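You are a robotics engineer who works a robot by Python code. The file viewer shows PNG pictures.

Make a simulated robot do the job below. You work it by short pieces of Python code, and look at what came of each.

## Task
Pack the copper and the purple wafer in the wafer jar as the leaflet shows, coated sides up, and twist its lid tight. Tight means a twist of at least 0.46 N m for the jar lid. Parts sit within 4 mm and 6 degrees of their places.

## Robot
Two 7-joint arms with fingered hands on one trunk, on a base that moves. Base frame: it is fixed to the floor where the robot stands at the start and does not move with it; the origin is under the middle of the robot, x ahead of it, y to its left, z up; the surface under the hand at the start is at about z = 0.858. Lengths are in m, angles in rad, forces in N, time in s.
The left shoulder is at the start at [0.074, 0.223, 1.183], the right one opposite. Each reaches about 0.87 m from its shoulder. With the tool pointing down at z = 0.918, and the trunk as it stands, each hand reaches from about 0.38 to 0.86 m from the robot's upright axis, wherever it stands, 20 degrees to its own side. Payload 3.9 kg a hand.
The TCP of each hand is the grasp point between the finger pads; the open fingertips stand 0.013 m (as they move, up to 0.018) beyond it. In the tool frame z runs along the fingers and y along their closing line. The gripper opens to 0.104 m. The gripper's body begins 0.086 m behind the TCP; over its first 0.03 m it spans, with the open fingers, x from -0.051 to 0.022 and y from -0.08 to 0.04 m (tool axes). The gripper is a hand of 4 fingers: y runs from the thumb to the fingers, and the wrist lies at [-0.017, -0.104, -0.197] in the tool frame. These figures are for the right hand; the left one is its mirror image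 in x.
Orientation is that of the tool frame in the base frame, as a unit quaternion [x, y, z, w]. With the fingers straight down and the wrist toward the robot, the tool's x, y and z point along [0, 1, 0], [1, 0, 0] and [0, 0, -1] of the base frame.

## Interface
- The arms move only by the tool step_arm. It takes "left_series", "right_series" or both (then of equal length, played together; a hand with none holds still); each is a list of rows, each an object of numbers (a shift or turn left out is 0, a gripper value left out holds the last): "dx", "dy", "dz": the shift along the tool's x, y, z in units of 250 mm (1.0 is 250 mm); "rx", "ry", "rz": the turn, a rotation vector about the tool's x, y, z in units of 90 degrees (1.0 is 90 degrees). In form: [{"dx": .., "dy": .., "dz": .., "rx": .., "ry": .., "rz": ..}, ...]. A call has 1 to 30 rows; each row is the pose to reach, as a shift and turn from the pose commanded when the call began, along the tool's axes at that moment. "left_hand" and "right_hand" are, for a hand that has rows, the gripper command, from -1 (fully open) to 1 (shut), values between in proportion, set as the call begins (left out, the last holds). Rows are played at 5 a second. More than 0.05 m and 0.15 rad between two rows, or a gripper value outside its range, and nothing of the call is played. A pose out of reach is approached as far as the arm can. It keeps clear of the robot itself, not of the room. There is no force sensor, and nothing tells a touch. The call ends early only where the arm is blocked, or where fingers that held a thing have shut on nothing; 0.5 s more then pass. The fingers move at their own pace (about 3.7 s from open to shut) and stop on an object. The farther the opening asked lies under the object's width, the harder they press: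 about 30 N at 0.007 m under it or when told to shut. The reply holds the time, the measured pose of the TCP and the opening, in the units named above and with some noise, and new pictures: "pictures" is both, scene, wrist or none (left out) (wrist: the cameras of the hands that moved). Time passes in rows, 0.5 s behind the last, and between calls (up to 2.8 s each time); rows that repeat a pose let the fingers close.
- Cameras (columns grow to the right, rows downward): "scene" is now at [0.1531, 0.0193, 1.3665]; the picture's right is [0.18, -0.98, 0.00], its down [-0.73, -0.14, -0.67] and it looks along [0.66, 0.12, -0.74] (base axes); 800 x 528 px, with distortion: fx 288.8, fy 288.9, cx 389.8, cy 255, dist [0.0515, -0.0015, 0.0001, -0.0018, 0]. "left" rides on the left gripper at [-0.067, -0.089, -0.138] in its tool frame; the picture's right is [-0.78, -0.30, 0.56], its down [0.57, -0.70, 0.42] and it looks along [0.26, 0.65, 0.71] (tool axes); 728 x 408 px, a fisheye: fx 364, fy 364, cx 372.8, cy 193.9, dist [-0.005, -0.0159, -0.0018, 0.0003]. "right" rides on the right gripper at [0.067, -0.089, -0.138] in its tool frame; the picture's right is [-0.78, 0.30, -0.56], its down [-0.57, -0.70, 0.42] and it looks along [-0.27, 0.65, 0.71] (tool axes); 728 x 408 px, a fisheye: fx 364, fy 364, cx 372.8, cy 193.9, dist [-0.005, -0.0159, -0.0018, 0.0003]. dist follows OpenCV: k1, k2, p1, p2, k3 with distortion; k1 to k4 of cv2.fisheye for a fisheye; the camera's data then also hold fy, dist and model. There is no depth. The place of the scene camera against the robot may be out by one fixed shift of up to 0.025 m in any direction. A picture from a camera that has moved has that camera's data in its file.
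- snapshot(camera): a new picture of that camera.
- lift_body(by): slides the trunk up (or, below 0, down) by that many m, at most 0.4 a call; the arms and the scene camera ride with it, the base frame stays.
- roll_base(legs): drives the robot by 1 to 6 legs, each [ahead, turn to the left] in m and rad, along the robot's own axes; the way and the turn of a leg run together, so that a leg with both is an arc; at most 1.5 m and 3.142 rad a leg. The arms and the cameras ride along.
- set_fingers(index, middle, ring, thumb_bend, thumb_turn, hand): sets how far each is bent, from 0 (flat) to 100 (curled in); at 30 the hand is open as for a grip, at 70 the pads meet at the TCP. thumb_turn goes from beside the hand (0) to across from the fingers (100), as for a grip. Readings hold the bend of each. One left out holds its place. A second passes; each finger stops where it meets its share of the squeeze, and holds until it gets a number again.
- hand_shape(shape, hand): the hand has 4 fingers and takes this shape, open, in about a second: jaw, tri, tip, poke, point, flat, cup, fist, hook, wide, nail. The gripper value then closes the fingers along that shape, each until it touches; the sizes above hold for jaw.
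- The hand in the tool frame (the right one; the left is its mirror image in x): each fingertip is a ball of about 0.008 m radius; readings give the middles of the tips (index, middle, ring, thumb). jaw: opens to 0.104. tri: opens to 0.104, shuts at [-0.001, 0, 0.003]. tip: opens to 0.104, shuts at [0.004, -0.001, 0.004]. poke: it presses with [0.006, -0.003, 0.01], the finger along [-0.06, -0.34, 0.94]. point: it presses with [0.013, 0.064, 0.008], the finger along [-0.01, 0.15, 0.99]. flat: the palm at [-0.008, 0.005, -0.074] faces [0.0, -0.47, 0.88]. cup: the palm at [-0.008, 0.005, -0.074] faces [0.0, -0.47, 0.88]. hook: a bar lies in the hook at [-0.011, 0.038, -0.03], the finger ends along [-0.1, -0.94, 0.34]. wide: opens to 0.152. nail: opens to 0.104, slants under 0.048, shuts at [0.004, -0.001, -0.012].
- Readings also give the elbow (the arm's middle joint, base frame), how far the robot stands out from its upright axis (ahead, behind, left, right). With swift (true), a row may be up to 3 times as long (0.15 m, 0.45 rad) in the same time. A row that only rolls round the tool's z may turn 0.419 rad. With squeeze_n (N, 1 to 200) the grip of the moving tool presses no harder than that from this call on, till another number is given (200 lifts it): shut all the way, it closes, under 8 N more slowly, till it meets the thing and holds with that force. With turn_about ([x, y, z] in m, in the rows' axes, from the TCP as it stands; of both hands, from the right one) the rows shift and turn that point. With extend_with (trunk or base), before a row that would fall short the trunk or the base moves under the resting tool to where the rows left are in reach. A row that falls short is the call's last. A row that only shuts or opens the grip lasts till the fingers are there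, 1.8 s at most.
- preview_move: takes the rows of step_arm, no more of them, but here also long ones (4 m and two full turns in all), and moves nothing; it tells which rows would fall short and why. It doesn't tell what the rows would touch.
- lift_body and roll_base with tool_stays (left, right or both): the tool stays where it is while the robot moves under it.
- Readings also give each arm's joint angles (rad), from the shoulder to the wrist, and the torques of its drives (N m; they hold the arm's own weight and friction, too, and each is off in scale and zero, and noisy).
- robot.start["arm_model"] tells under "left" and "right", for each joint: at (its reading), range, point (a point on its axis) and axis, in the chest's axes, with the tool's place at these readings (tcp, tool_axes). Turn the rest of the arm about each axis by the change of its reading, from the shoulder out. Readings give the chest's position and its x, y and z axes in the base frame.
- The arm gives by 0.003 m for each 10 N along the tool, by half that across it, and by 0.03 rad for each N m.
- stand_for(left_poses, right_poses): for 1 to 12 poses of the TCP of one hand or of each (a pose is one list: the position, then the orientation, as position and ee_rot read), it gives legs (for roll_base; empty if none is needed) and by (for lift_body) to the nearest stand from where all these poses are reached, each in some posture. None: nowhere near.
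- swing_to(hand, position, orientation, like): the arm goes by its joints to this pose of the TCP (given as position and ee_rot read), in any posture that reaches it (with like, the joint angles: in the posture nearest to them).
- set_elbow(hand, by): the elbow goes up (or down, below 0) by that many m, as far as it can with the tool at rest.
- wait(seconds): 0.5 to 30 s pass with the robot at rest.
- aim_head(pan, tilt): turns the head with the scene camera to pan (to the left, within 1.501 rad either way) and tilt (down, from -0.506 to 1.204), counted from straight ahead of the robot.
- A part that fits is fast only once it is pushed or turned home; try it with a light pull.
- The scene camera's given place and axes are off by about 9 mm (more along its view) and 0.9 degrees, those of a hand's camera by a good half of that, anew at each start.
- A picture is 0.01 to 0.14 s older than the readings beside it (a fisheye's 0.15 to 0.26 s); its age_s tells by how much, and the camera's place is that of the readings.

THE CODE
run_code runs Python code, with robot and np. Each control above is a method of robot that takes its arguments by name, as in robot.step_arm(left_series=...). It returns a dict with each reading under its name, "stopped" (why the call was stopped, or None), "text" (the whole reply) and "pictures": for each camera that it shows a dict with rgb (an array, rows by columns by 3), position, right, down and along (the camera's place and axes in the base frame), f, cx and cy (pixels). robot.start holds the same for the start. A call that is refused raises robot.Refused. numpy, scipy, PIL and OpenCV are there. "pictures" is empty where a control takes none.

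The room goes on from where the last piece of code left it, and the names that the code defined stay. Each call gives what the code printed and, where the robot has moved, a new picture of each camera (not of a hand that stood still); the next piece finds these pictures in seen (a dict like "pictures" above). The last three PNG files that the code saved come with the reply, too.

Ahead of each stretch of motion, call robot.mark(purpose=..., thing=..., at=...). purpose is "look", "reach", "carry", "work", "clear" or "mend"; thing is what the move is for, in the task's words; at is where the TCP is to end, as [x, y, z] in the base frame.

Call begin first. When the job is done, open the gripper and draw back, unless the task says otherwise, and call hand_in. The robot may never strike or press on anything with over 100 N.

Request:
begin()

```text
The code runs in /workdir/runs/start0.
clock: 0.0
left_position: [0.4587, 0.3956, 1.1473]
left_ee_rot: [0.707, 0.707, -0.001, 0.001]
left_finger_gap: 0.1034
left_shape: jaw
left_bend: [30.0, 30.0, 30.0, 30.0, 98.0]
left_fingertips: [[-0.0121, 0.0595, 0.0033], [0.0112, 0.0607, 0.0034], [0.0348, 0.0596, 0.0005], [-0.0008, -0.0603, 0.001]]
left_joint angles: [0.175, 1.138, 0.515, 2.265, 1.244, -1.82, 0.487]
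left_joint torques: [8.73, 9.89, 7.42, 1.21, -0.87, 0.82, -0.01]
left_elbow: [0.1311, 0.4908, 1.0822]
right_position: [0.5039, 0.0291, 1.0902]
right_ee_rot: [0.708, 0.707, 0.0, 0.0]
right_finger_gap: 0.1037
right_shape: jaw
right_bend: [30.0, 30.0, 30.0, 30.0, 98.0]
right_fingertips: [[0.011, 0.0592, 0.0033], [-0.0114, 0.0596, 0.0039], [-0.0359, 0.0593, -0.0001], [0.0, -0.0599, 0.0016]]
right_joint angles: [1.559, 0.805, -1.054, 1.834, -2.009, 1.62, -1.841]
right_joint torques: [14.45, 4.39, 10.74, -0.77, 0.06, -0.43, -0.04]
right_elbow: [0.3572, -0.3249, 1.2486]
trunk travel left (down, up): [-0.636, 0.304]
robot x, y, heading: [0.0029, 0.0017, -0.002]
stands out: [0.582, 0.235, 0.567, 0.389]
chest position: [0.0003, -0.0004, 1.1829]
chest axes: [[1.0, 0.0, -0.0002], [0.0, 1.0, -0.0001], [0.0002, 0.0001, 1.0]]
head pan, tilt: [0.183, 0.831]
at 0 s; pictures: scene, right, left
```

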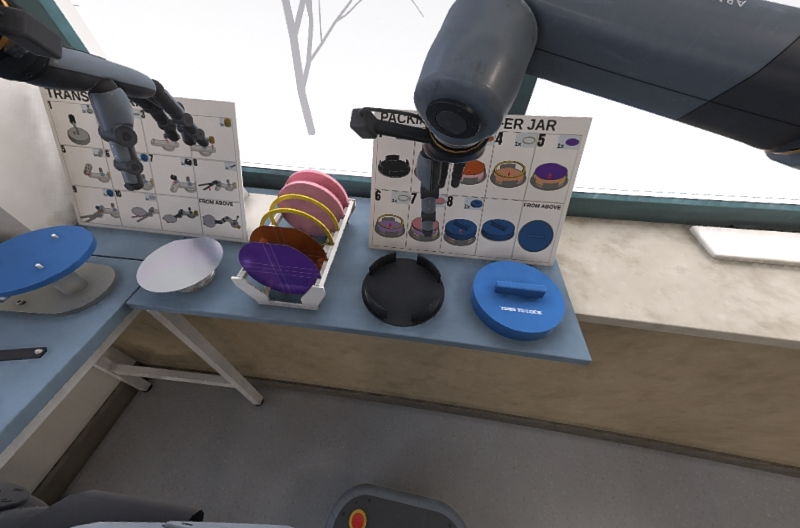

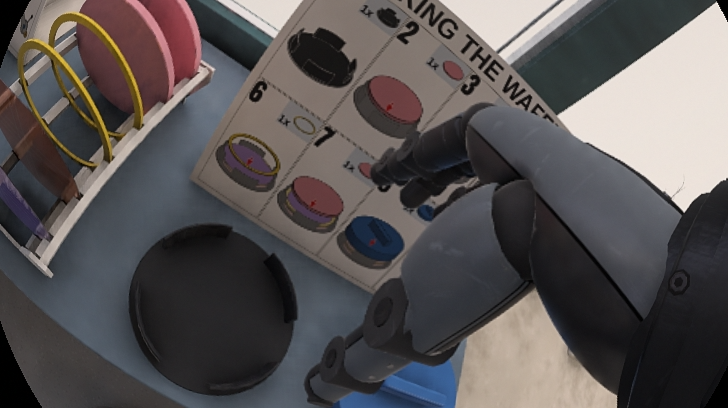

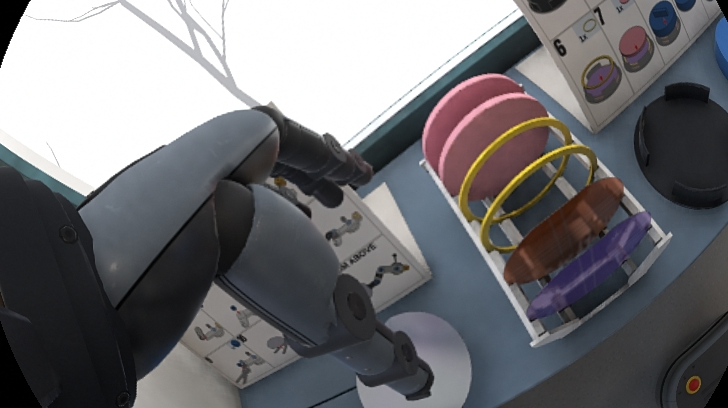

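```python
import cv2, json
from PIL import Image
S=robot.start
print(S.keys())
print(S['arm_model'])
for k,v in S['pictures'].items():
    print(k,{a:b for a,b in v.items() if a!='rgb'})
def crop(p,box,s,name):
    im=Image.fromarray(p['rgb'] if isinstance(p,dict) else p).crop(box)
    im=im.resize((int(im.width*s),int(im.height*s)),Image.LANCZOS); im.save(name)
P0=S['pictures']
crop(P0['scene'],(350,90,610,350),5,'a.png')
crop(P0['scene'],(120,150,380,330),5,'b.png')
crop(P0['right'],(180,0,580,300),3,'c.png')
print([m for m in dir(robot) if not m.startswith('_')])
```

```text
dict_keys(['stopped', 'text', 'clock', 'left_position', 'left_ee_rot', 'left_finger_gap', 'left_shape', 'left_bend', 'left_fingertips', 'left_joint angles', 'left_joint torques', 'left_elbow', 'right_position', 'right_ee_rot', 'right_finger_gap', 'right_shape', 'right_bend', 'right_fingertips', 'right_joint angles', 'right_joint torques', 'right_elbow', 'trunk travel left (down, up)', 'robot x, y, heading', 'stands out', 'chest position', 'chest axes', 'head pan, tilt', 'pictures', 'arm_model'])
{'left': {'at': [0.17418, 1.13848, 0.51557, 2.26456, 1.24442, -1.82003, 0.48642], 'range': [[-1.15192, 2.96706], [-0.40143, 2.56563], [-2.56563, 2.56563], [0.03491, 2.51327], [-2.86234, 2.86234], [-2.00713, 2.00713], [-3.00197, 3.00197]], 'point': [[0.0698, 0.1534, 0.0001], [0.0734, 0.2228, 0.0004], [0.0834, 0.3013, -0.0351], [0.1305, 0.4894, -0.1004], [0.2067, 0.4638, -0.0209], [0.3539, 0.4132, 0.1616], [0.387, 0.4133, 0.1176]], 'axis': [[0.0, -0.9553, -0.2956], [0.9849, -0.0512, 0.1657], [-0.1159, -0.9051, 0.4091], [0.5977, -0.3925, -0.699], [-0.5358, 0.4531, -0.7125], [-0.3733, -0.884, -0.2814], [-0.6019, -0.0001, 0.7986]], 'slides': [False, False, False, False, False, False, False], 'tcp': [0.4583, 0.3965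, -0.035], 'tool_axes': [[0.0, 1.0, 0.0001], [1.0, 0.0, 0.0001], [0.0001, 0.0001, -1.0]]}, 'right': {'at': [1.5584, 0.8039, -1.05348, 1.83452, -2.00818, 1.62019, -1.8408], 'range': [[-1.15192, 2.96706], [-0.40143, 2.56563], [-2.56563, 2.56563], [0.03491, 2.51327], [-2.86234, 2.86234], [-2.00713, 2.00713], [-3.00197, 3.00197]], 'point': [[0.0698, -0.1537, 0.0001], [0.0903, -0.2172, 0.0194], [0.1663, -0.2575, 0.0309], [0.3562, -0.3256, 0.065], [0.4046, -0.2272, 0.0924], [0.3996, 0.0123, 0.103], [0.4327, 0.0123, 0.0591]], 'axis': [[0.0, -0.9554, 0.2954], [-0.0122, -0.2954, -0.9553], [0.8756, -0.4645, 0.1324], [-0.2282, -0.1562, 0.961], [0.1828, 0.9626, 0.1998], [-0.7696, 0.2666, -0.5802], [0.602, 0.0001, -0.7985]], 'slides': [False, False, False, False, False, False, False], 'tcp': [0.5041, 0.0292, -0.0935], 'tool_axes': [[-0.0001, 1.0, 0.0], [1.0, 0.0001, 0.0002], [0.0002, 0.0, -1.0]]}}
scene {'position': array([0.1531, 0.0193, 1.3665]), 'right': array([ 1.827e-01, -9.832e-01,  1.000e-04]), 'down': array([-0.7267, -0.1351, -0.6736]), 'along': array([ 0.6623,  0.123 , -0.7391]), 'f': 288.8, 'cx': 389.8, 'cy': 255.0, 'fy': 288.9, 'dist': array([ 0.0515, -0.0015,  0.0001, -0.0018,  0.    ]), 'model': 'radial', 'age_s': 0.025}
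right {'position': array([0.4162, 0.0958, 1.2275]), 'right': array([ 0.2962, -0.7751,  0.5582]), 'down': array([-0.7012, -0.5733, -0.424 ]), 'along': array([ 0.6486, -0.2659, -0.7132]), 'f': 364.0, 'cx': 372.8, 'cy': 193.9, 'fy': 364.0, 'dist': array([-0.005 , -0.0159, -0.0018,  0.0003]), 'model': 'fisheye', 'age_s': 0.194}
left {'position': array([0.3691, 0.3286, 1.2857]), 'right': array([-0.2966, -0.7752, -0.5577]), 'down': array([-0.7016,  0.5731, -0.4235]), 'along': array([ 0.6479,  0.2657, -0.7139]), 'f': 364.0, 'cx': 372.8, 'cy': 193.9, 'fy': 364.0, 'dist': array([-0.005 , -0.0159, -0.0018,  0.0003]), 'model': 'fisheye', 'age_s': 0.184}
['Refused', 'start']
at 0 s; pictures: a.png, b.png, c.png
```

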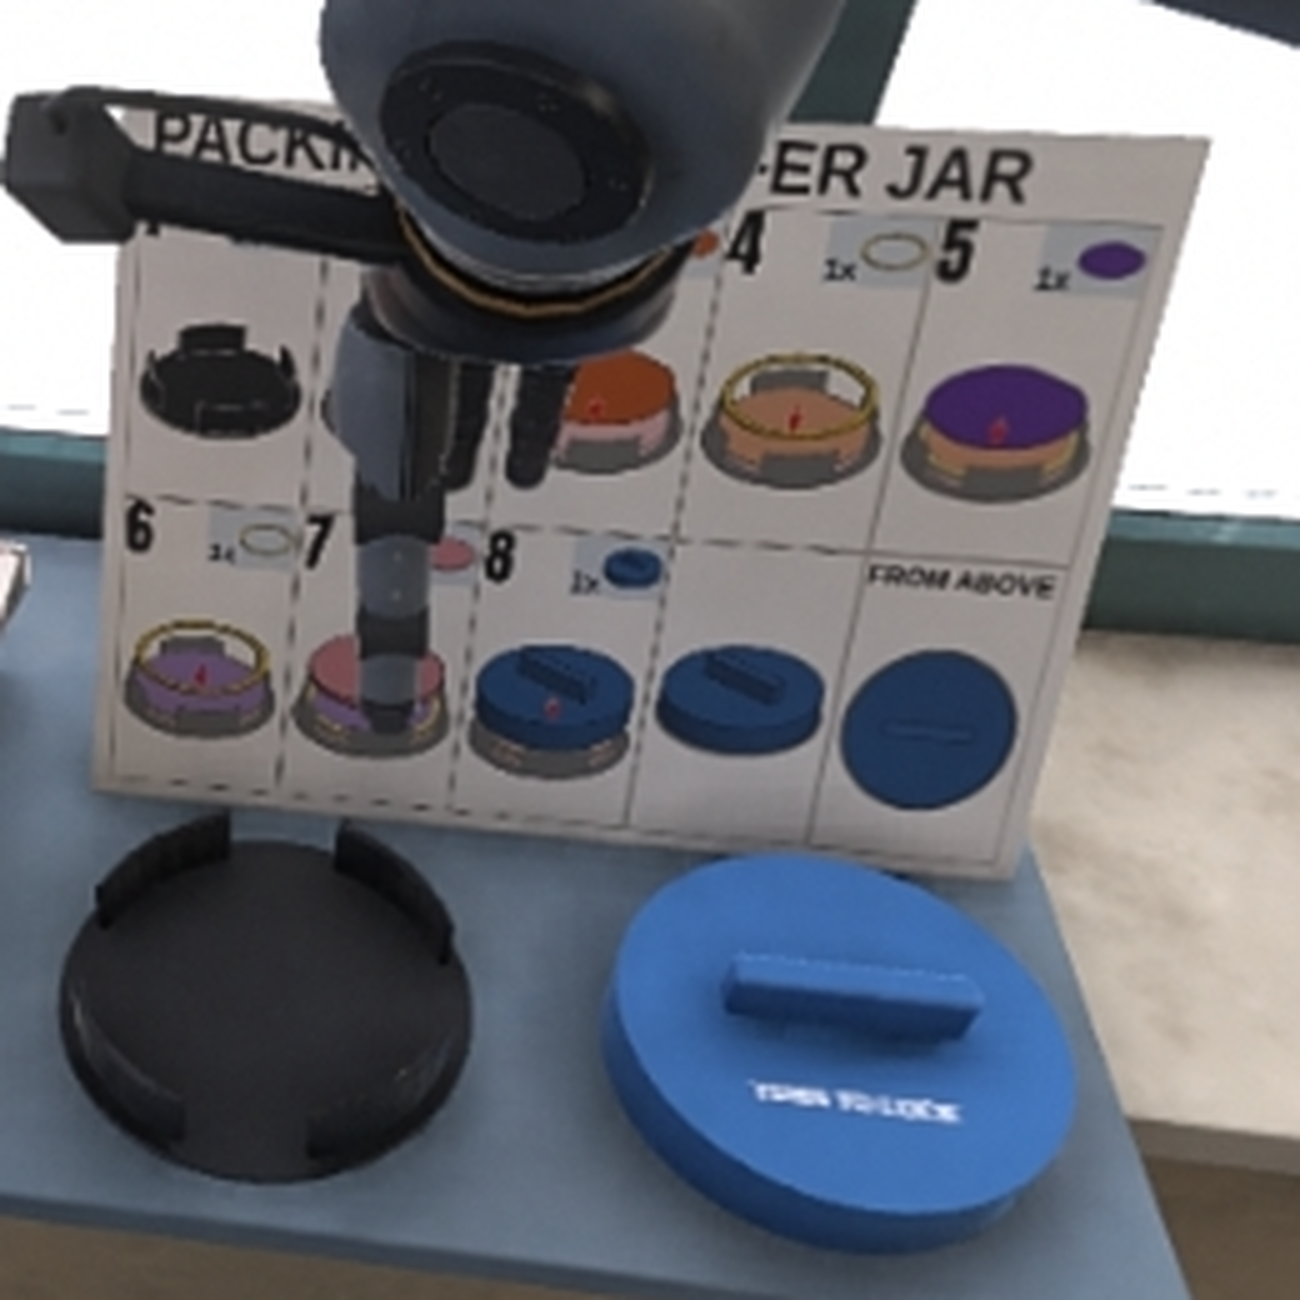

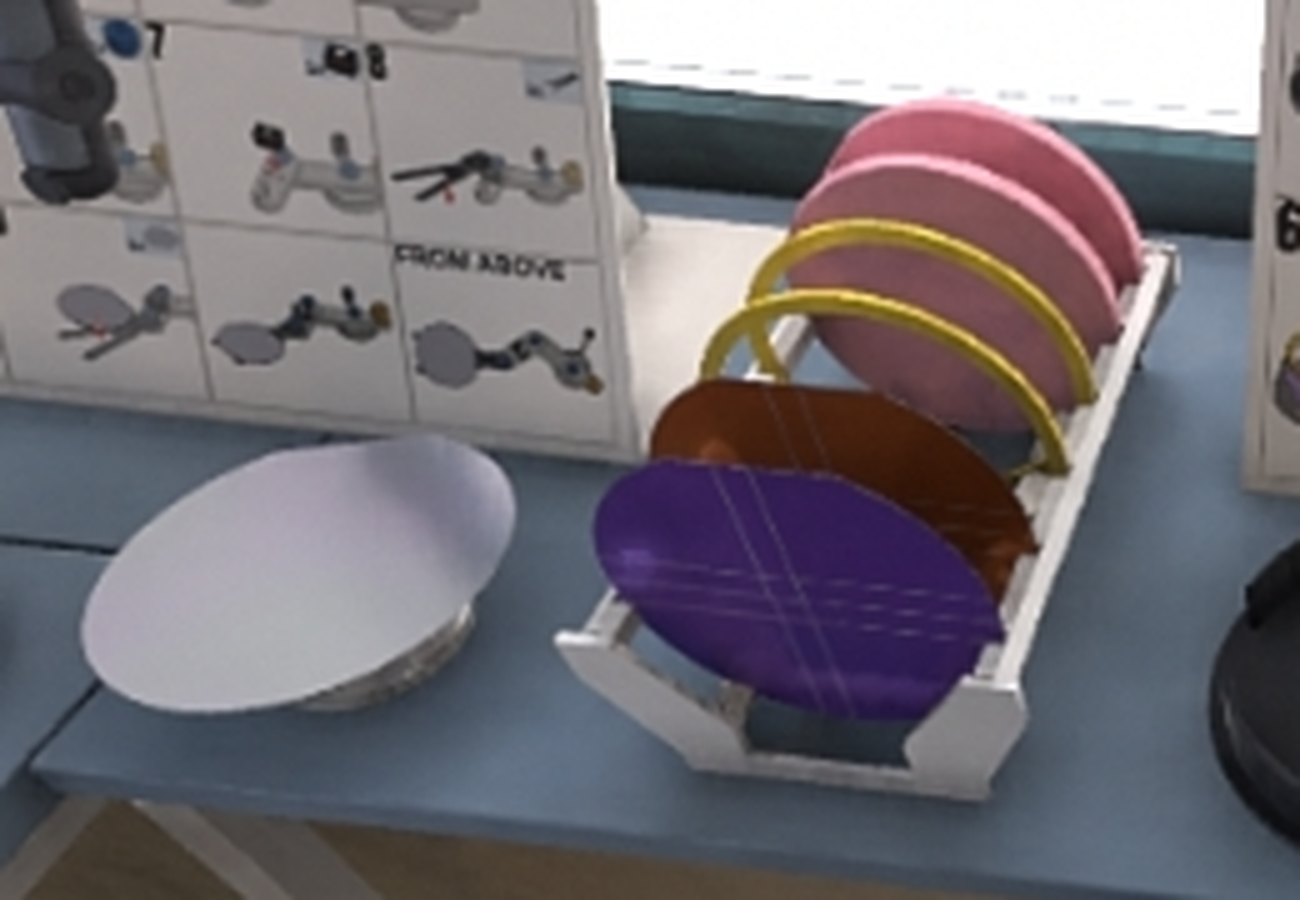

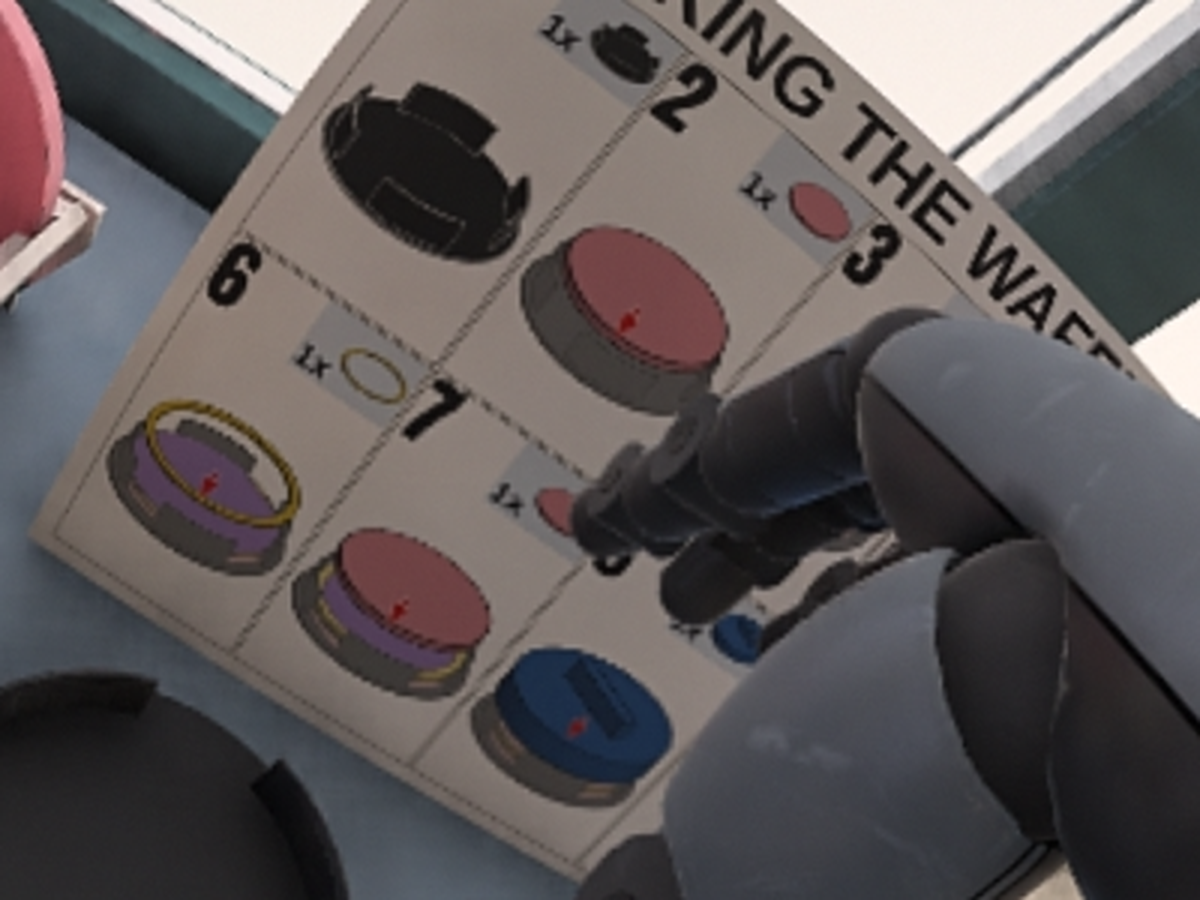

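```python
from scipy.spatial.transform import Rotation as Rot, Slerp
from scipy.optimize import least_squares
np.set_printoptions(precision=4,suppress=True,linewidth=160)
def snap(cam,n=6):
    ps=[robot.snapshot(camera=cam)['pictures'][cam] for i in range(n)]
    p=dict(ps[-1]); p['rgbf']=np.mean([q['rgb'].astype(float) for q in ps],0); p['rgb']=p['rgbf'].round().astype(np.uint8)
    for k in ['position','right','down','along']: p[k]=np.mean([q[k] for q in ps],0)
    return p
def camR(p):
    M=np.stack([p['right'],p['down'],p['along']],1); u,s,vt=np.linalg.svd(M); return u@vt
def Kof(p): return np.array([[p['f'],0,p['cx']],[0,p.get('fy',p['f']),p['cy']],[0,0,1.]])
def proj(p,X):
    X=np.atleast_2d(np.array(X,float)); Xc=(X-p['position'])@camR(p)
    if p['model']=='fisheye':
        r=np.hypot(Xc[:,0],Xc[:,1]); th=np.arctan2(r,Xc[:,2]); k=p['dist']
        td=th*(1+k[0]*th**2+k[1]*th**4+k[2]*th**6+k[3]*th**8); s=td/np.maximum(r,1e-9)
        return np.stack([p['f']*Xc[:,0]*s+p['cx'],p['fy']*Xc[:,1]*s+p['cy']],1)
    return cv2.projectPoints(Xc,np.zeros(3),np.zeros(3),Kof(p),np.array(p['dist']))[0][:,0]
def ray(p,uv):
    uv=np.atleast_2d(np.array(uv,float))[:,None]
    if p['model']=='fisheye': n=cv2.fisheye.undistortPoints(uv,Kof(p),np.array(p['dist']))[:,0]
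    else: n=cv2.undistortPoints(uv,Kof(p),np.array(p['dist']))[:,0]
    d=np.c_[n,np.ones(len(n))]@camR(p).T
    return d/np.linalg.norm(d,axis=1,keepdims=True)
def onz(p,uv,z):
    d=ray(p,uv); return p['position']+d*((z-p['position'][2])/d[:,2])[:,None]
def tri(obs):
    A=np.zeros((3,3));b=np.zeros(3)
    for p,uv in obs:
        d=ray(p,uv)[0];M=np.eye(3)-np.outer(d,d);A+=M;b+=M@p['position']
    X=np.linalg.solve(A,b)
    return X,[np.round(proj(p,X)[0]-uv,1) for p,uv in obs]
def gcrop(p,box,s,name,gam=1.0,pts=None,step=10):
    a=p['rgbf'] if 'rgbf' in p else p['rgb'].astype(float)
    a=(255*(a/255)**gam).clip(0,255).astype(np.uint8)
    x0,y0,x1,y1=box
    im=cv2.resize(a[y0:y1,x0:x1],None,fx=s,fy=s,interpolation=cv2.INTER_CUBIC).copy()
    if step:
        for x in range(-(-x0//step)*step,x1,step):
            X=int((x-x0+.5)*s); cv2.line(im,(X,0),(X,8),(255,255,0),1)
            if x%(2*step)==0: cv2.putText(im,str(x),(X-14,22),0,0.45,(255,255,0),1)
        for y in range(-(-y0//step)*step,y1,step):
            Y=int((y-y0+.5)*s); cv2.line(im,(0,Y),(8,Y),(255,255,0),1)
            if y%(2*step)==0: cv2.putText(im,str(y),(10,Y+4),0,0.45,(255,255,0),1)
    if pts is not None:
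        for P,c in pts:
            for u,v in P: 
                if abs(u)<5000 and abs(v)<5000: cv2.circle(im,(int((u-x0+.5)*s),int((v-y0+.5)*s)),1,c,-1)
    Image.fromarray(im).save(name)
A0={c:snap(c,8) for c in ['scene','left','right']}
r=robot.snapshot(camera='scene'); print(r['text'])
gcrop(A0['left'],(400,50,700,370),4,'a.png',0.8)
gcrop(A0['right'],(0,0,320,408),3,'b.png',0.6)
gcrop(A0['scene'],(220,160,460,340),6,'c.png',0.7)
```

```text
taken
at 0 s; pictures: a.png, b.png, c.png
```

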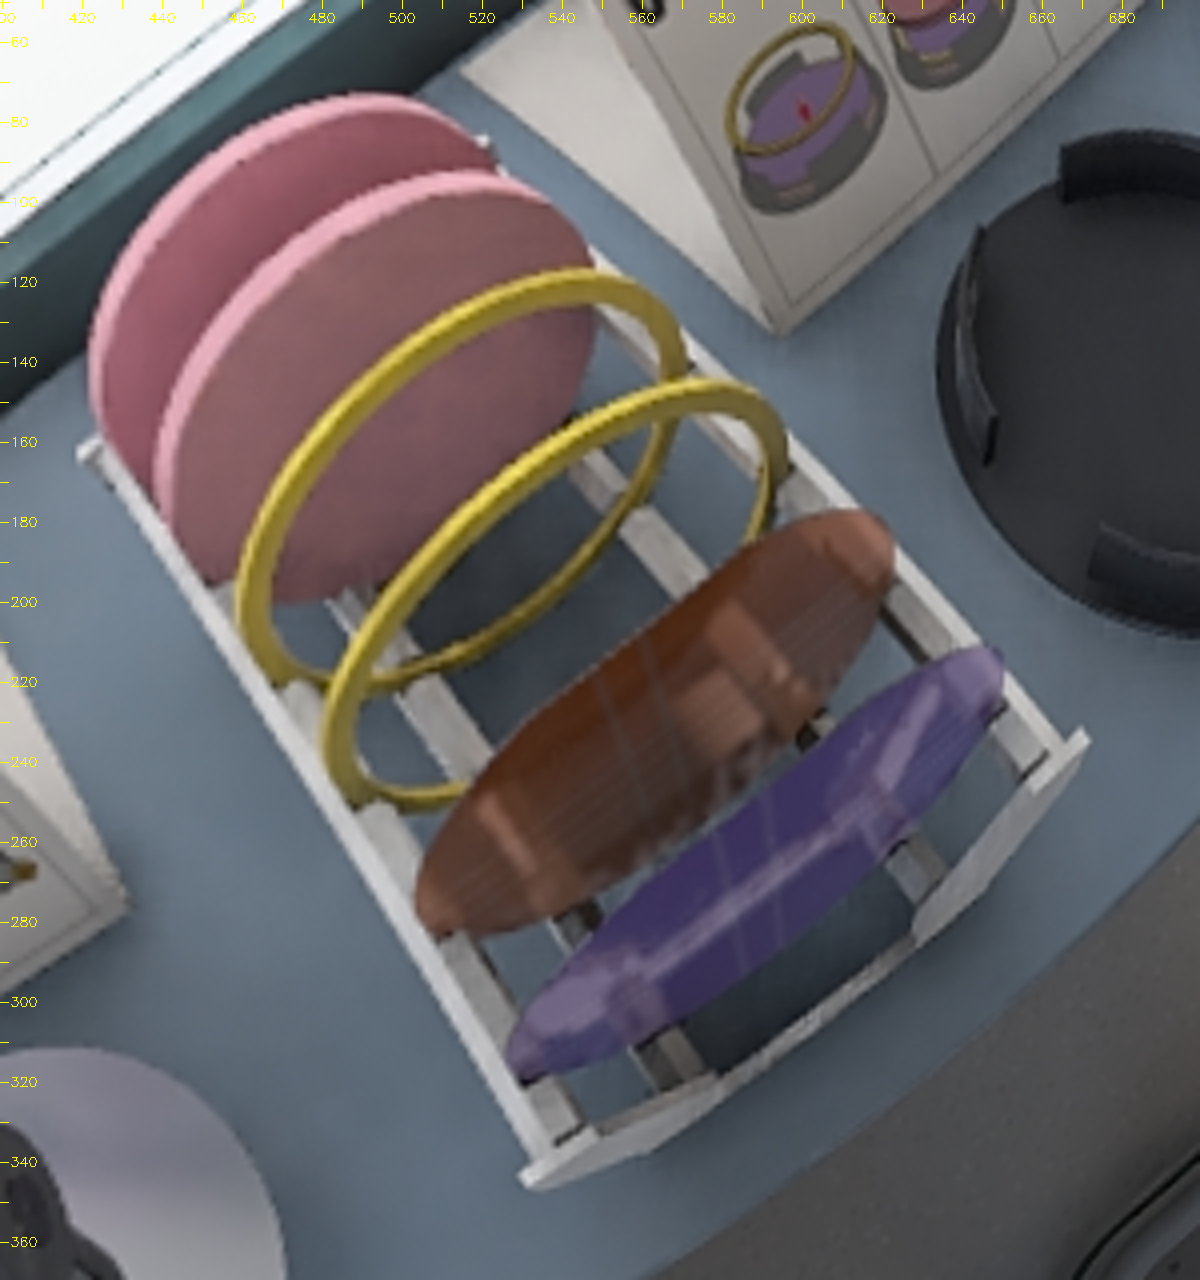

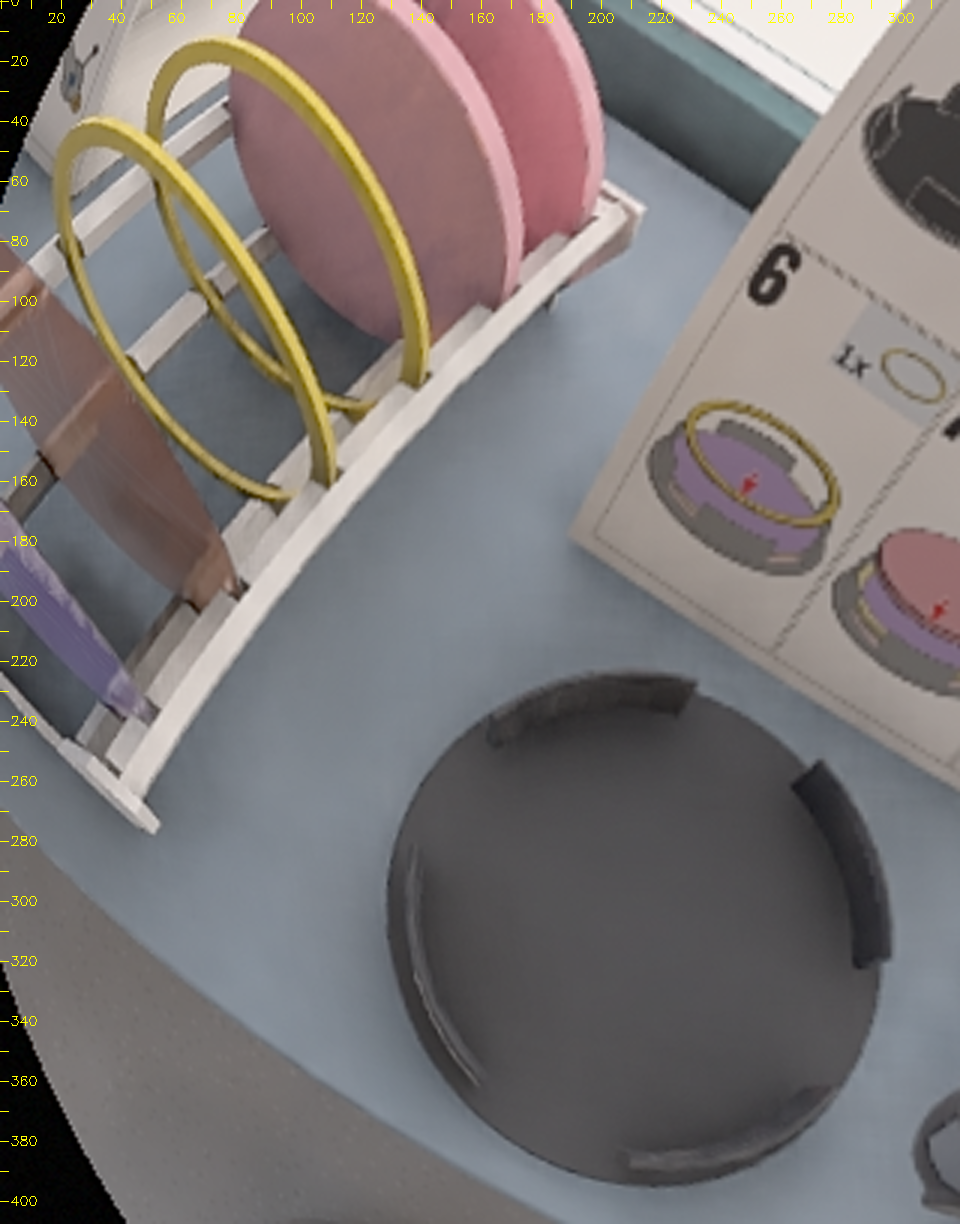

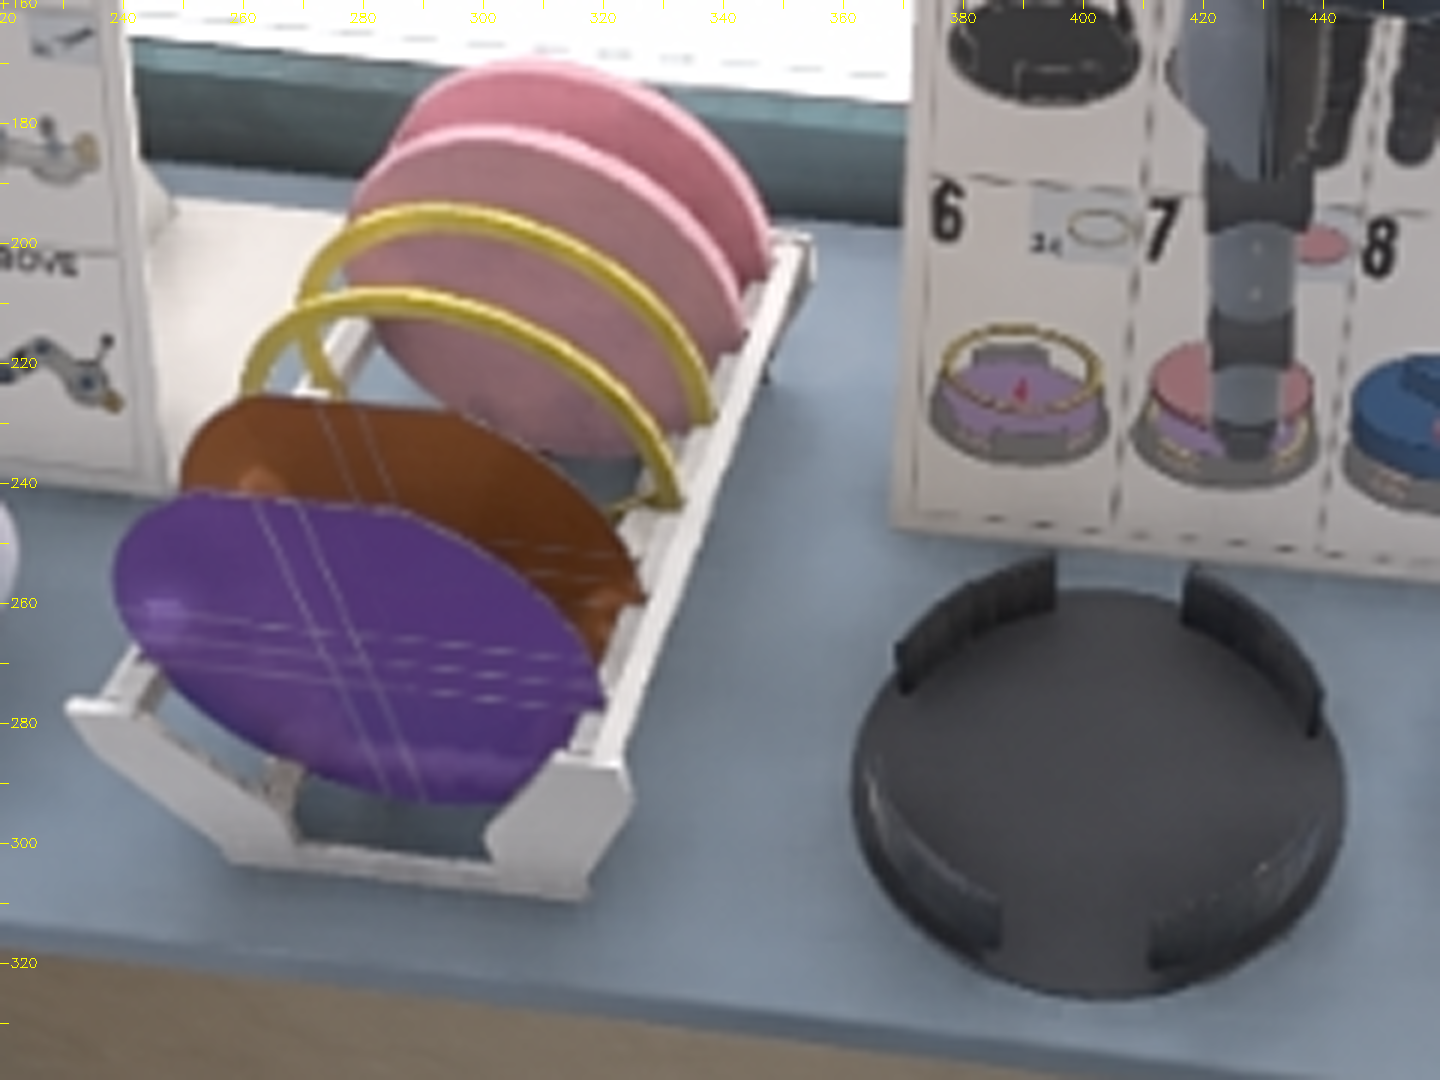

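```python
def px(box,s,X,Y): return np.array([box[0]+X/s-.5,box[1]+Y/s-.5])
L=lambda X,Y:(A0['left'],px((400,50),4,X,Y))
Rr=lambda X,Y:(A0['right'],px((0,0),3,X,Y))
Sc=lambda X,Y:(A0['scene'],px((220,160),6,X,Y))
corr={'leafBL':[L(781,337),Rr(569,537),Sc(890,527)],
'rackFR':[L(1088,742),Rr(153,833),Sc(624,768)],
'rackFL':[L(527,1190),Sc(67,710)],
'rackBR':[L(484,135),Rr(646,207),Sc(808,234)],
'jarBLtop_far':[L(1200,133),Rr(696,682),Sc(1055,550)][1:],
'jarBLtop_near':[L(1060,147),Rr(486,719),Sc(896,648)],
'jarBLbot_near':[L(1064,203),Rr(495,748),Sc(905,694)],
'jarBRtop_far':[Rr(821,761),Sc(1190,564)],
'jarBRbot_far':[Rr(792,782),Sc(1183,622)],
'jarBRtop_near':[Rr(891,958),Sc(1324,694)],
'jarBRbot_near':[Rr(856,968),Sc(1310,738)],
'jarFLtop_far':[L(982,226),Rr(414,845),Sc(872,780)],
}
for k,o in corr.items(): print(k,*tri(o))
for n,o in dict(jl=Sc(851,790),jr=Sc(1347,800),jf=Sc(1100,998),jb=Sc(1110,590),tab=Sc(700,985)).items(): print(n,onz(*o,0.862))
print(onz(A0['scene'],[[591,361],[127,304],[560,270],[555,266],[246,243],[78,226]],0.858))
gcrop(A0['scene'],(340,235,600,365),5,'a.png',0.55)
gcrop(A0['right'],(115,210,315,408),6,'b.png',0.45)
gcrop(A0['left'],(600,0,728,220),6,'c.png',0.5)
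```

```text
leafBL [0.6066 0.1629 0.8661] [array([ 0.3, -3.7]), array([ 3.1, -1.7]), array([-2.5,  2.7])]
rackFR [0.4259 0.1971 0.9396] [array([ 2.8, -7.2]), array([ 1.8, -5.8]), array([-3.7,  4.1])]
rackFL [0.4204 0.3694 0.941 ] [array([ 1.1, -6.7]), array([-3.5,  2. ])]
rackBR [0.691  0.211  0.9398] [array([-0.7, -3.7]), array([ 2.6, -0.7]), array([-2. ,  2.6])]
jarBLtop_far [0.5611 0.0893 0.9225] [array([6.3, 1.7]), array([-2.8,  0.6])]
jarBLtop_near [0.5    0.1236 0.9739] [array([12.6, 27.6]), array([14.4,  1.4]), array([ -0.3, -13.4])]
jarBLbot_near [0.501  0.1209 0.9501] [array([10.5, 25.6]), array([12.1,  2.6]), array([  0.4, -12.8])]
jarBRtop_far [0.5668 0.0425 0.9167] [array([7.1, 0.7]), array([-3. ,  1.1])]
jarBRbot_far [0.5698 0.0428 0.8825] [array([6.2, 0.8]), array([-2.8,  1. ])]
jarBRtop_near [ 0.5265 -0.0089  0.9046] [array([6.9, 0.1]), array([-3. ,  1.4])]
jarBRbot_near [ 0.5244 -0.0066  0.8823] [array([7. , 0.3]), array([-3.2,  1.3])]
jarFLtop_far [0.4884 0.1321 0.9359] [array([31.4, 41. ]), array([ 18.4, -20.4]), array([ -1. , -18.2])]
jl [[0.4923 0.1436 0.862 ]]
jr [[ 0.52   -0.0288  0.862 ]]
jf [[0.4282 0.0448 0.862 ]]
jb [[0.6026 0.0678 0.862 ]]
tab [[0.4096 0.1723 0.862 ]]
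[[ 0.4266 -0.2885  0.858 ]
 [ 0.3837  0.5931  0.858 ]
 [ 0.6339 -0.28    0.858 ]
 [ 0.6442 -0.2715  0.858 ]
 [ 0.5836  0.4558  0.858 ]
 [ 0.5636  0.8773  0.858 ]]
at 0 s; pictures: a.png, b.png, c.png
```

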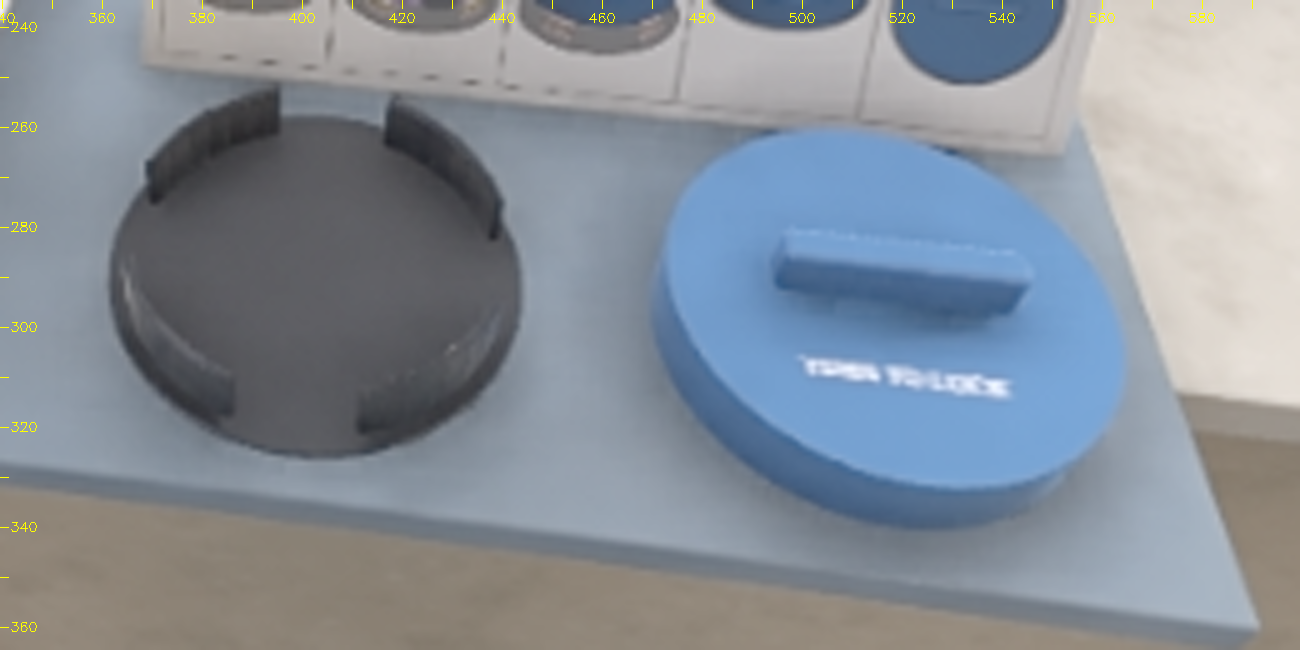

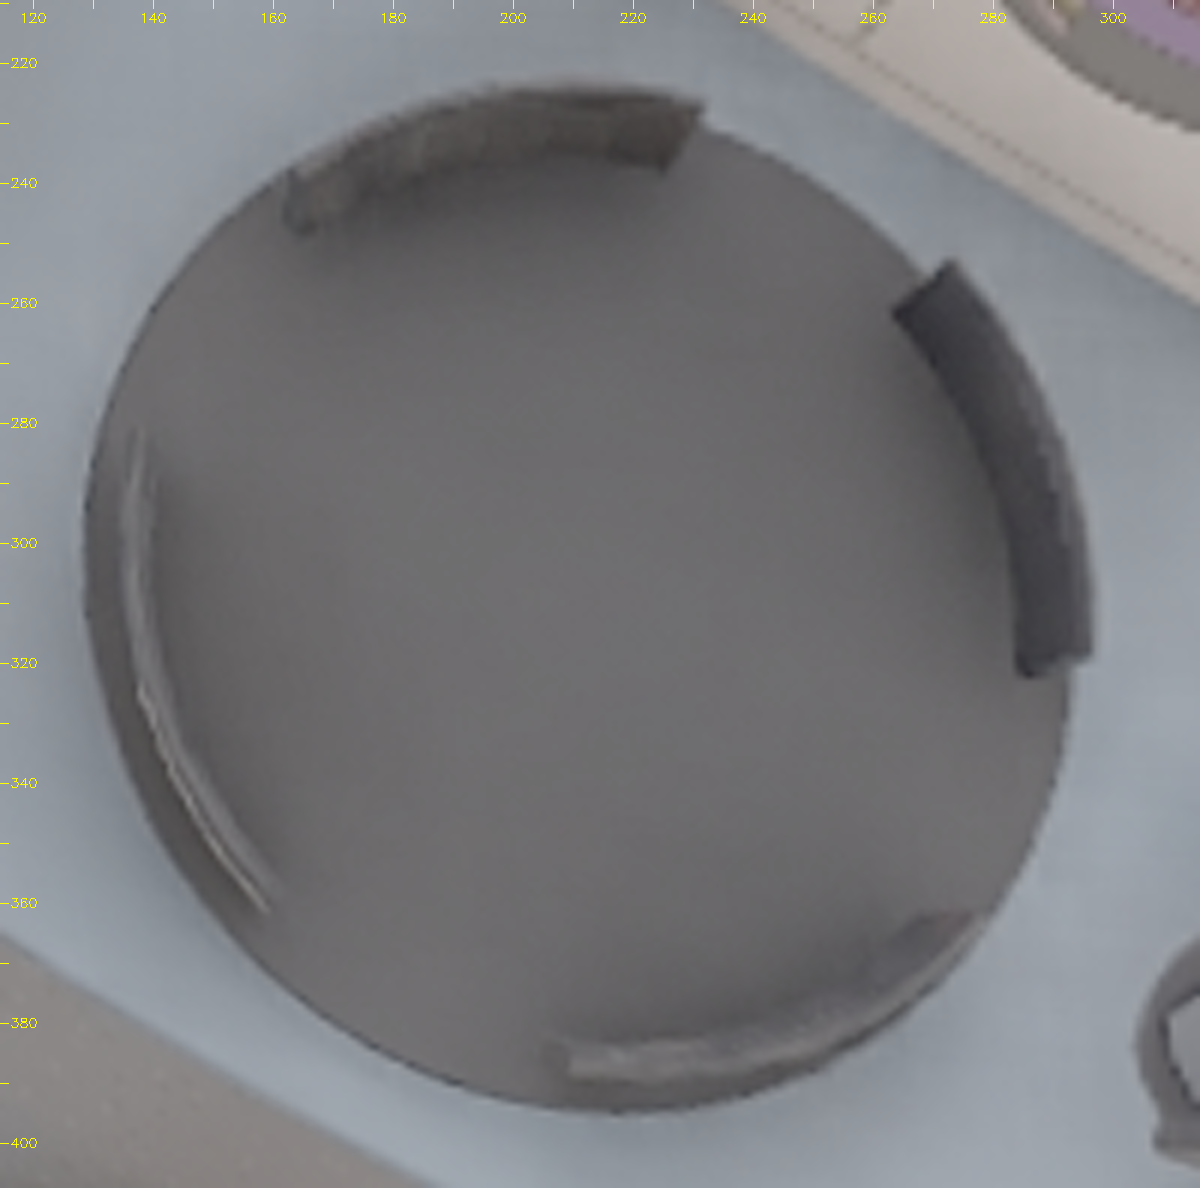

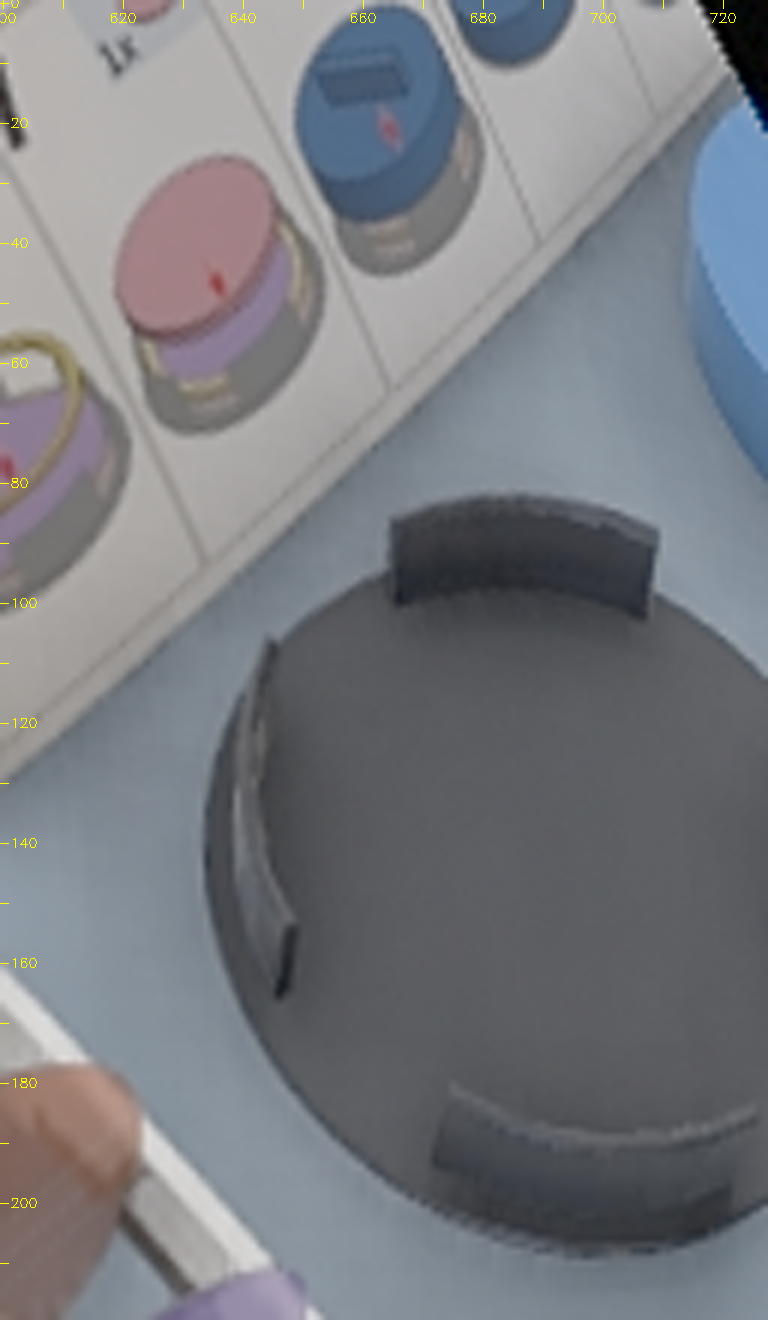

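```python
AM=S['arm_model']
def fk(h,q,full=False):
    m=AM[h]; R=np.eye(3); t=np.zeros(3); pts=[]
    for i in range(7):
        p=np.array(m['point'][i]); a=np.array(m['axis'][i]); a=a/np.linalg.norm(a)
        pts.append(R@p+t)
        Ri=Rot.from_rotvec(a*(q[i]-m['at'][i])).as_matrix(); ti=p-Ri@p
        t=R@ti+t; R=R@Ri
    P=R@np.array(m['tcp'])+t; T=R@np.array(m['tool_axes']).T
    return (P,T,np.array(pts)) if full else (P,T)
def ik(h,P,T,q0,chest=(0,0,1.183),w=0.01):
    rg=np.array(AM[h]['range'])
    def f(q):
        p,t=fk(h,q); return np.r_[(p+chest-P)*10,Rot.from_matrix(t@T.T).as_rotvec()*2,w*(q-q0)]
    r=least_squares(f,np.clip(q0,rg[:,0]+.02,rg[:,1]-.02),bounds=(rg[:,0]+.01,rg[:,1]-.01))
    return r.x,np.linalg.norm(r.fun[:6])
Rz=lambda d:Rot.from_euler('z',d,degrees=True).as_matrix()
Ry=lambda d:Rot.from_euler('y',d,degrees=True).as_matrix()
Rx=lambda d:Rot.from_euler('x',d,degrees=True).as_matrix()
Tdown=np.array([[0,1,0],[1,0,0],[0,0,-1.]]).T
Tflat=np.array([[0,-1,0],[0,0,-1],[1,0,0.]]).T
print(np.linalg.det(Tflat))
for back in [0,0.1,0.18]:
  for up in [0,0.1]:
    ch=np.array([-back,0,1.183+up]); print('back',back,'up',up)
    q=np.array(S['left_joint angles'])
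    for P in [(0.445,0.285,1.005),(0.445,0.285,1.12),(0.67,0.295,1.005),(0.67,0.295,1.12)]:
        q,e=ik('left',np.array(P),Rz(3)@Tdown,q,ch); print(' g',P,q.round(2),round(e,3),(fk('left',q,1)[2][3]+ch).round(2))
    for sg in [1,-1]:
        q0=q.copy(); q0[6]+=sg*np.pi
        q1,e=ik('left',np.array([0.45,0.054,0.89]),Rz(3)@Ry(8)@Tflat,q0,ch); print(' p',sg,q1.round(2),round(e,3),(fk('left',q1,1)[2][3]+ch).round(2))
quat=lambda T:Rot.from_matrix(T).as_quat().tolist()
print(robot.stand_for(left_poses=[[0.445,0.285,1.005]+quat(Tdown),[0.67,0.295,1.005]+quat(Tdown),[0.45,0.054,0.89]+quat(Rz(3)@Ry(8)@Tflat)],right_poses=[[0.52,-0.17,0.9]+quat(Tdown),[0.515,0.057,0.91]+quat(Tdown)])['text'])
gcrop(A0['scene'],(0,0,240,200),5,'a.png',0.5)
gcrop(A0['left'],(180,90,460,408),4,'b.png',0.5)
gcrop(A0['right'],(290,90,570,408),4,'c.png',0.5)
```

```text
1.0
back 0 up 0
 g (0.445, 0.285, 1.005) [ 0.15  0.26  0.06  2.5   0.23 -2.    0.24] 0.001 [0.15 0.3  0.91]
 g (0.445, 0.285, 1.12) [ 0.36  0.96  0.2   2.5   1.04 -2.    0.8 ] 0.031 [0.18 0.46 1.05]
 g (0.67, 0.295, 1.005) [ 0.66  0.79 -0.31  1.71  0.66 -1.48  0.55] 0.0 [0.26 0.4  1.05]
 g (0.67, 0.295, 1.12) [ 0.89  0.83 -0.26  1.66  0.77 -1.68  0.53] 0.0 [0.3  0.39 1.1 ]
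 p 1 [-0.87 -0.39 -0.83  2.28 -0.58 -0.88  2.99] 0.534 [-0.09  0.07  0.99]
 p -1 [ 0.28  0.55 -1.21  2.24 -0.33 -1.64 -1.79] 0.0 [0.16 0.35 0.94]
back 0 up 0.1
 g (0.445, 0.285, 1.005) [-0.22  0.89 -0.13  2.47  0.43 -1.38  0.73] 0.0 [0.04 0.45 1.1 ]
 g (0.445, 0.285, 1.12) [ 0.17  0.42  0.07  2.5   0.39 -2.    0.38] 0.055 [0.15 0.34 1.03]
 g (0.67, 0.295, 1.005) [ 0.5   0.41 -0.11  1.6   0.3  -1.4   0.3 ] 0.0 [0.24 0.32 1.07]
 g (0.67, 0.295, 1.12) [ 0.68  0.46 -0.05  1.66  0.37 -1.65  0.31] 0.0 [0.29 0.33 1.11]
 p 1 [-0.82 -0.39 -0.63  2.05 -0.42 -0.66  2.99] 0.514 [-0.08  0.08  1.08]
 p -1 [-0.09  0.35 -1.04  1.94 -0.62 -1.26 -1.93] 0.0 [0.06 0.3  1.  ]
back 0.1 up 0
 g (0.445, 0.285, 1.005) [ 0.3   0.94 -0.16  2.23  0.71 -1.59  0.73] 0.0 [0.07 0.45 1.03]
 g (0.445, 0.285, 1.12) [ 0.59  0.99 -0.07  2.19  0.93 -1.83  0.74] 0.0 [0.13 0.45 1.08]
 g (0.67, 0.295, 1.005) [ 1.    0.68 -0.49  1.15  0.71 -1.28  0.43] 0.0 [0.23 0.35 1.1 ]
 g (0.67, 0.295, 1.12) [ 1.21  0.71 -0.46  1.08  0.77 -1.45  0.38] 0.0 [0.25 0.34 1.16]
 p 1 [-0.31 -0.39 -0.47  2.06 -0.38 -1.07  2.99] 0.669 [-0.08  0.1   0.92]
 p -1 [ 0.42  0.49 -1.04  2.01 -0.15 -1.51 -1.87] 0.0 [0.11 0.33 0.95]
back 0.1 up 0.1
 g (0.445, 0.285, 1.005) [ 0.14  0.82 -0.26  2.15  0.49 -1.39  0.68] 0.0 [0.04 0.43 1.09]
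 g (0.445, 0.285, 1.12) [ 0.34  0.88 -0.12  2.22  0.7  -1.66  0.69] 0.0 [0.08 0.44 1.12]
 g (0.67, 0.295, 1.005) [ 0.87  0.58 -0.47  1.07  0.6  -1.12  0.41] 0.0 [0.22 0.33 1.16]
 g (0.67, 0.295, 1.12) [ 1.01  0.64 -0.42  1.14  0.66 -1.33  0.39] 0.0 [0.24 0.34 1.2 ]
 p 1 [-0.35 -0.39 -0.37  1.84 -0.29 -0.79  2.99] 0.623 [-0.09  0.1   1.02]
 p -1 [ 0.25  0.38 -1.02  1.75 -0.34 -1.24 -1.87] 0.0 [0.06 0.3  1.02]
back 0.18 up 0
 g (0.445, 0.285, 1.005) [ 0.54  0.83 -0.27  1.91  0.66 -1.55  0.62] 0.0 [0.06 0.41 1.03]
 g (0.445, 0.285, 1.12) [ 0.79  0.86 -0.2   1.87  0.8  -1.76  0.61] 0.0 [0.1  0.41 1.09]
 g (0.67, 0.295, 1.005) [ 1.51  0.53 -1.41  0.37  1.55 -0.85  0.24] 0.122 [0.2  0.26 1.2 ]
 g (0.67, 0.295, 1.12) [ 1.67  0.58 -1.4   0.36  1.58 -1.    0.22] 0.184 [0.19 0.26 1.25]
 p 1 [ 1.94  0.62 -2.46  1.89  2.85  0.6   2.99] 1.109 [0.18 0.26 1.31]
 p -1 [ 0.97  0.7  -1.41  1.84  0.26 -1.31 -1.5 ] 0.0 [0.14 0.35 1.07]
back 0.18 up 0.1
 g (0.445, 0.285, 1.005) [ 0.38  0.73 -0.32  1.84  0.5  -1.35  0.59] 0.0 [0.02 0.4  1.09]
 g (0.445, 0.285, 1.12) [ 0.56  0.79 -0.23  1.91  0.64 -1.6   0.59] 0.0 [0.06 0.41 1.13]
 g (0.67, 0.295, 1.005) [ 1.37  0.48 -1.49  0.37  1.56 -0.67  0.3 ] 0.183 [0.19 0.26 1.25]
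 g (0.67, 0.295, 1.12) [ 1.53  0.53 -1.43  0.36  1.58 -0.87  0.24] 0.122 [0.2  0.26 1.31]
 p 1 [ 1.66  0.47 -2.41  1.65  2.85  0.68  2.99] 1.013 [0.2  0.24 1.32]
 p -1 [ 0.81  0.56 -1.44  1.58  0.07 -1.15 -1.47] 0.0 [0.11 0.32 1.12]
legs: []
by: 0.0
at 0 s; pictures: scene, a.png, b.png, c.png
```

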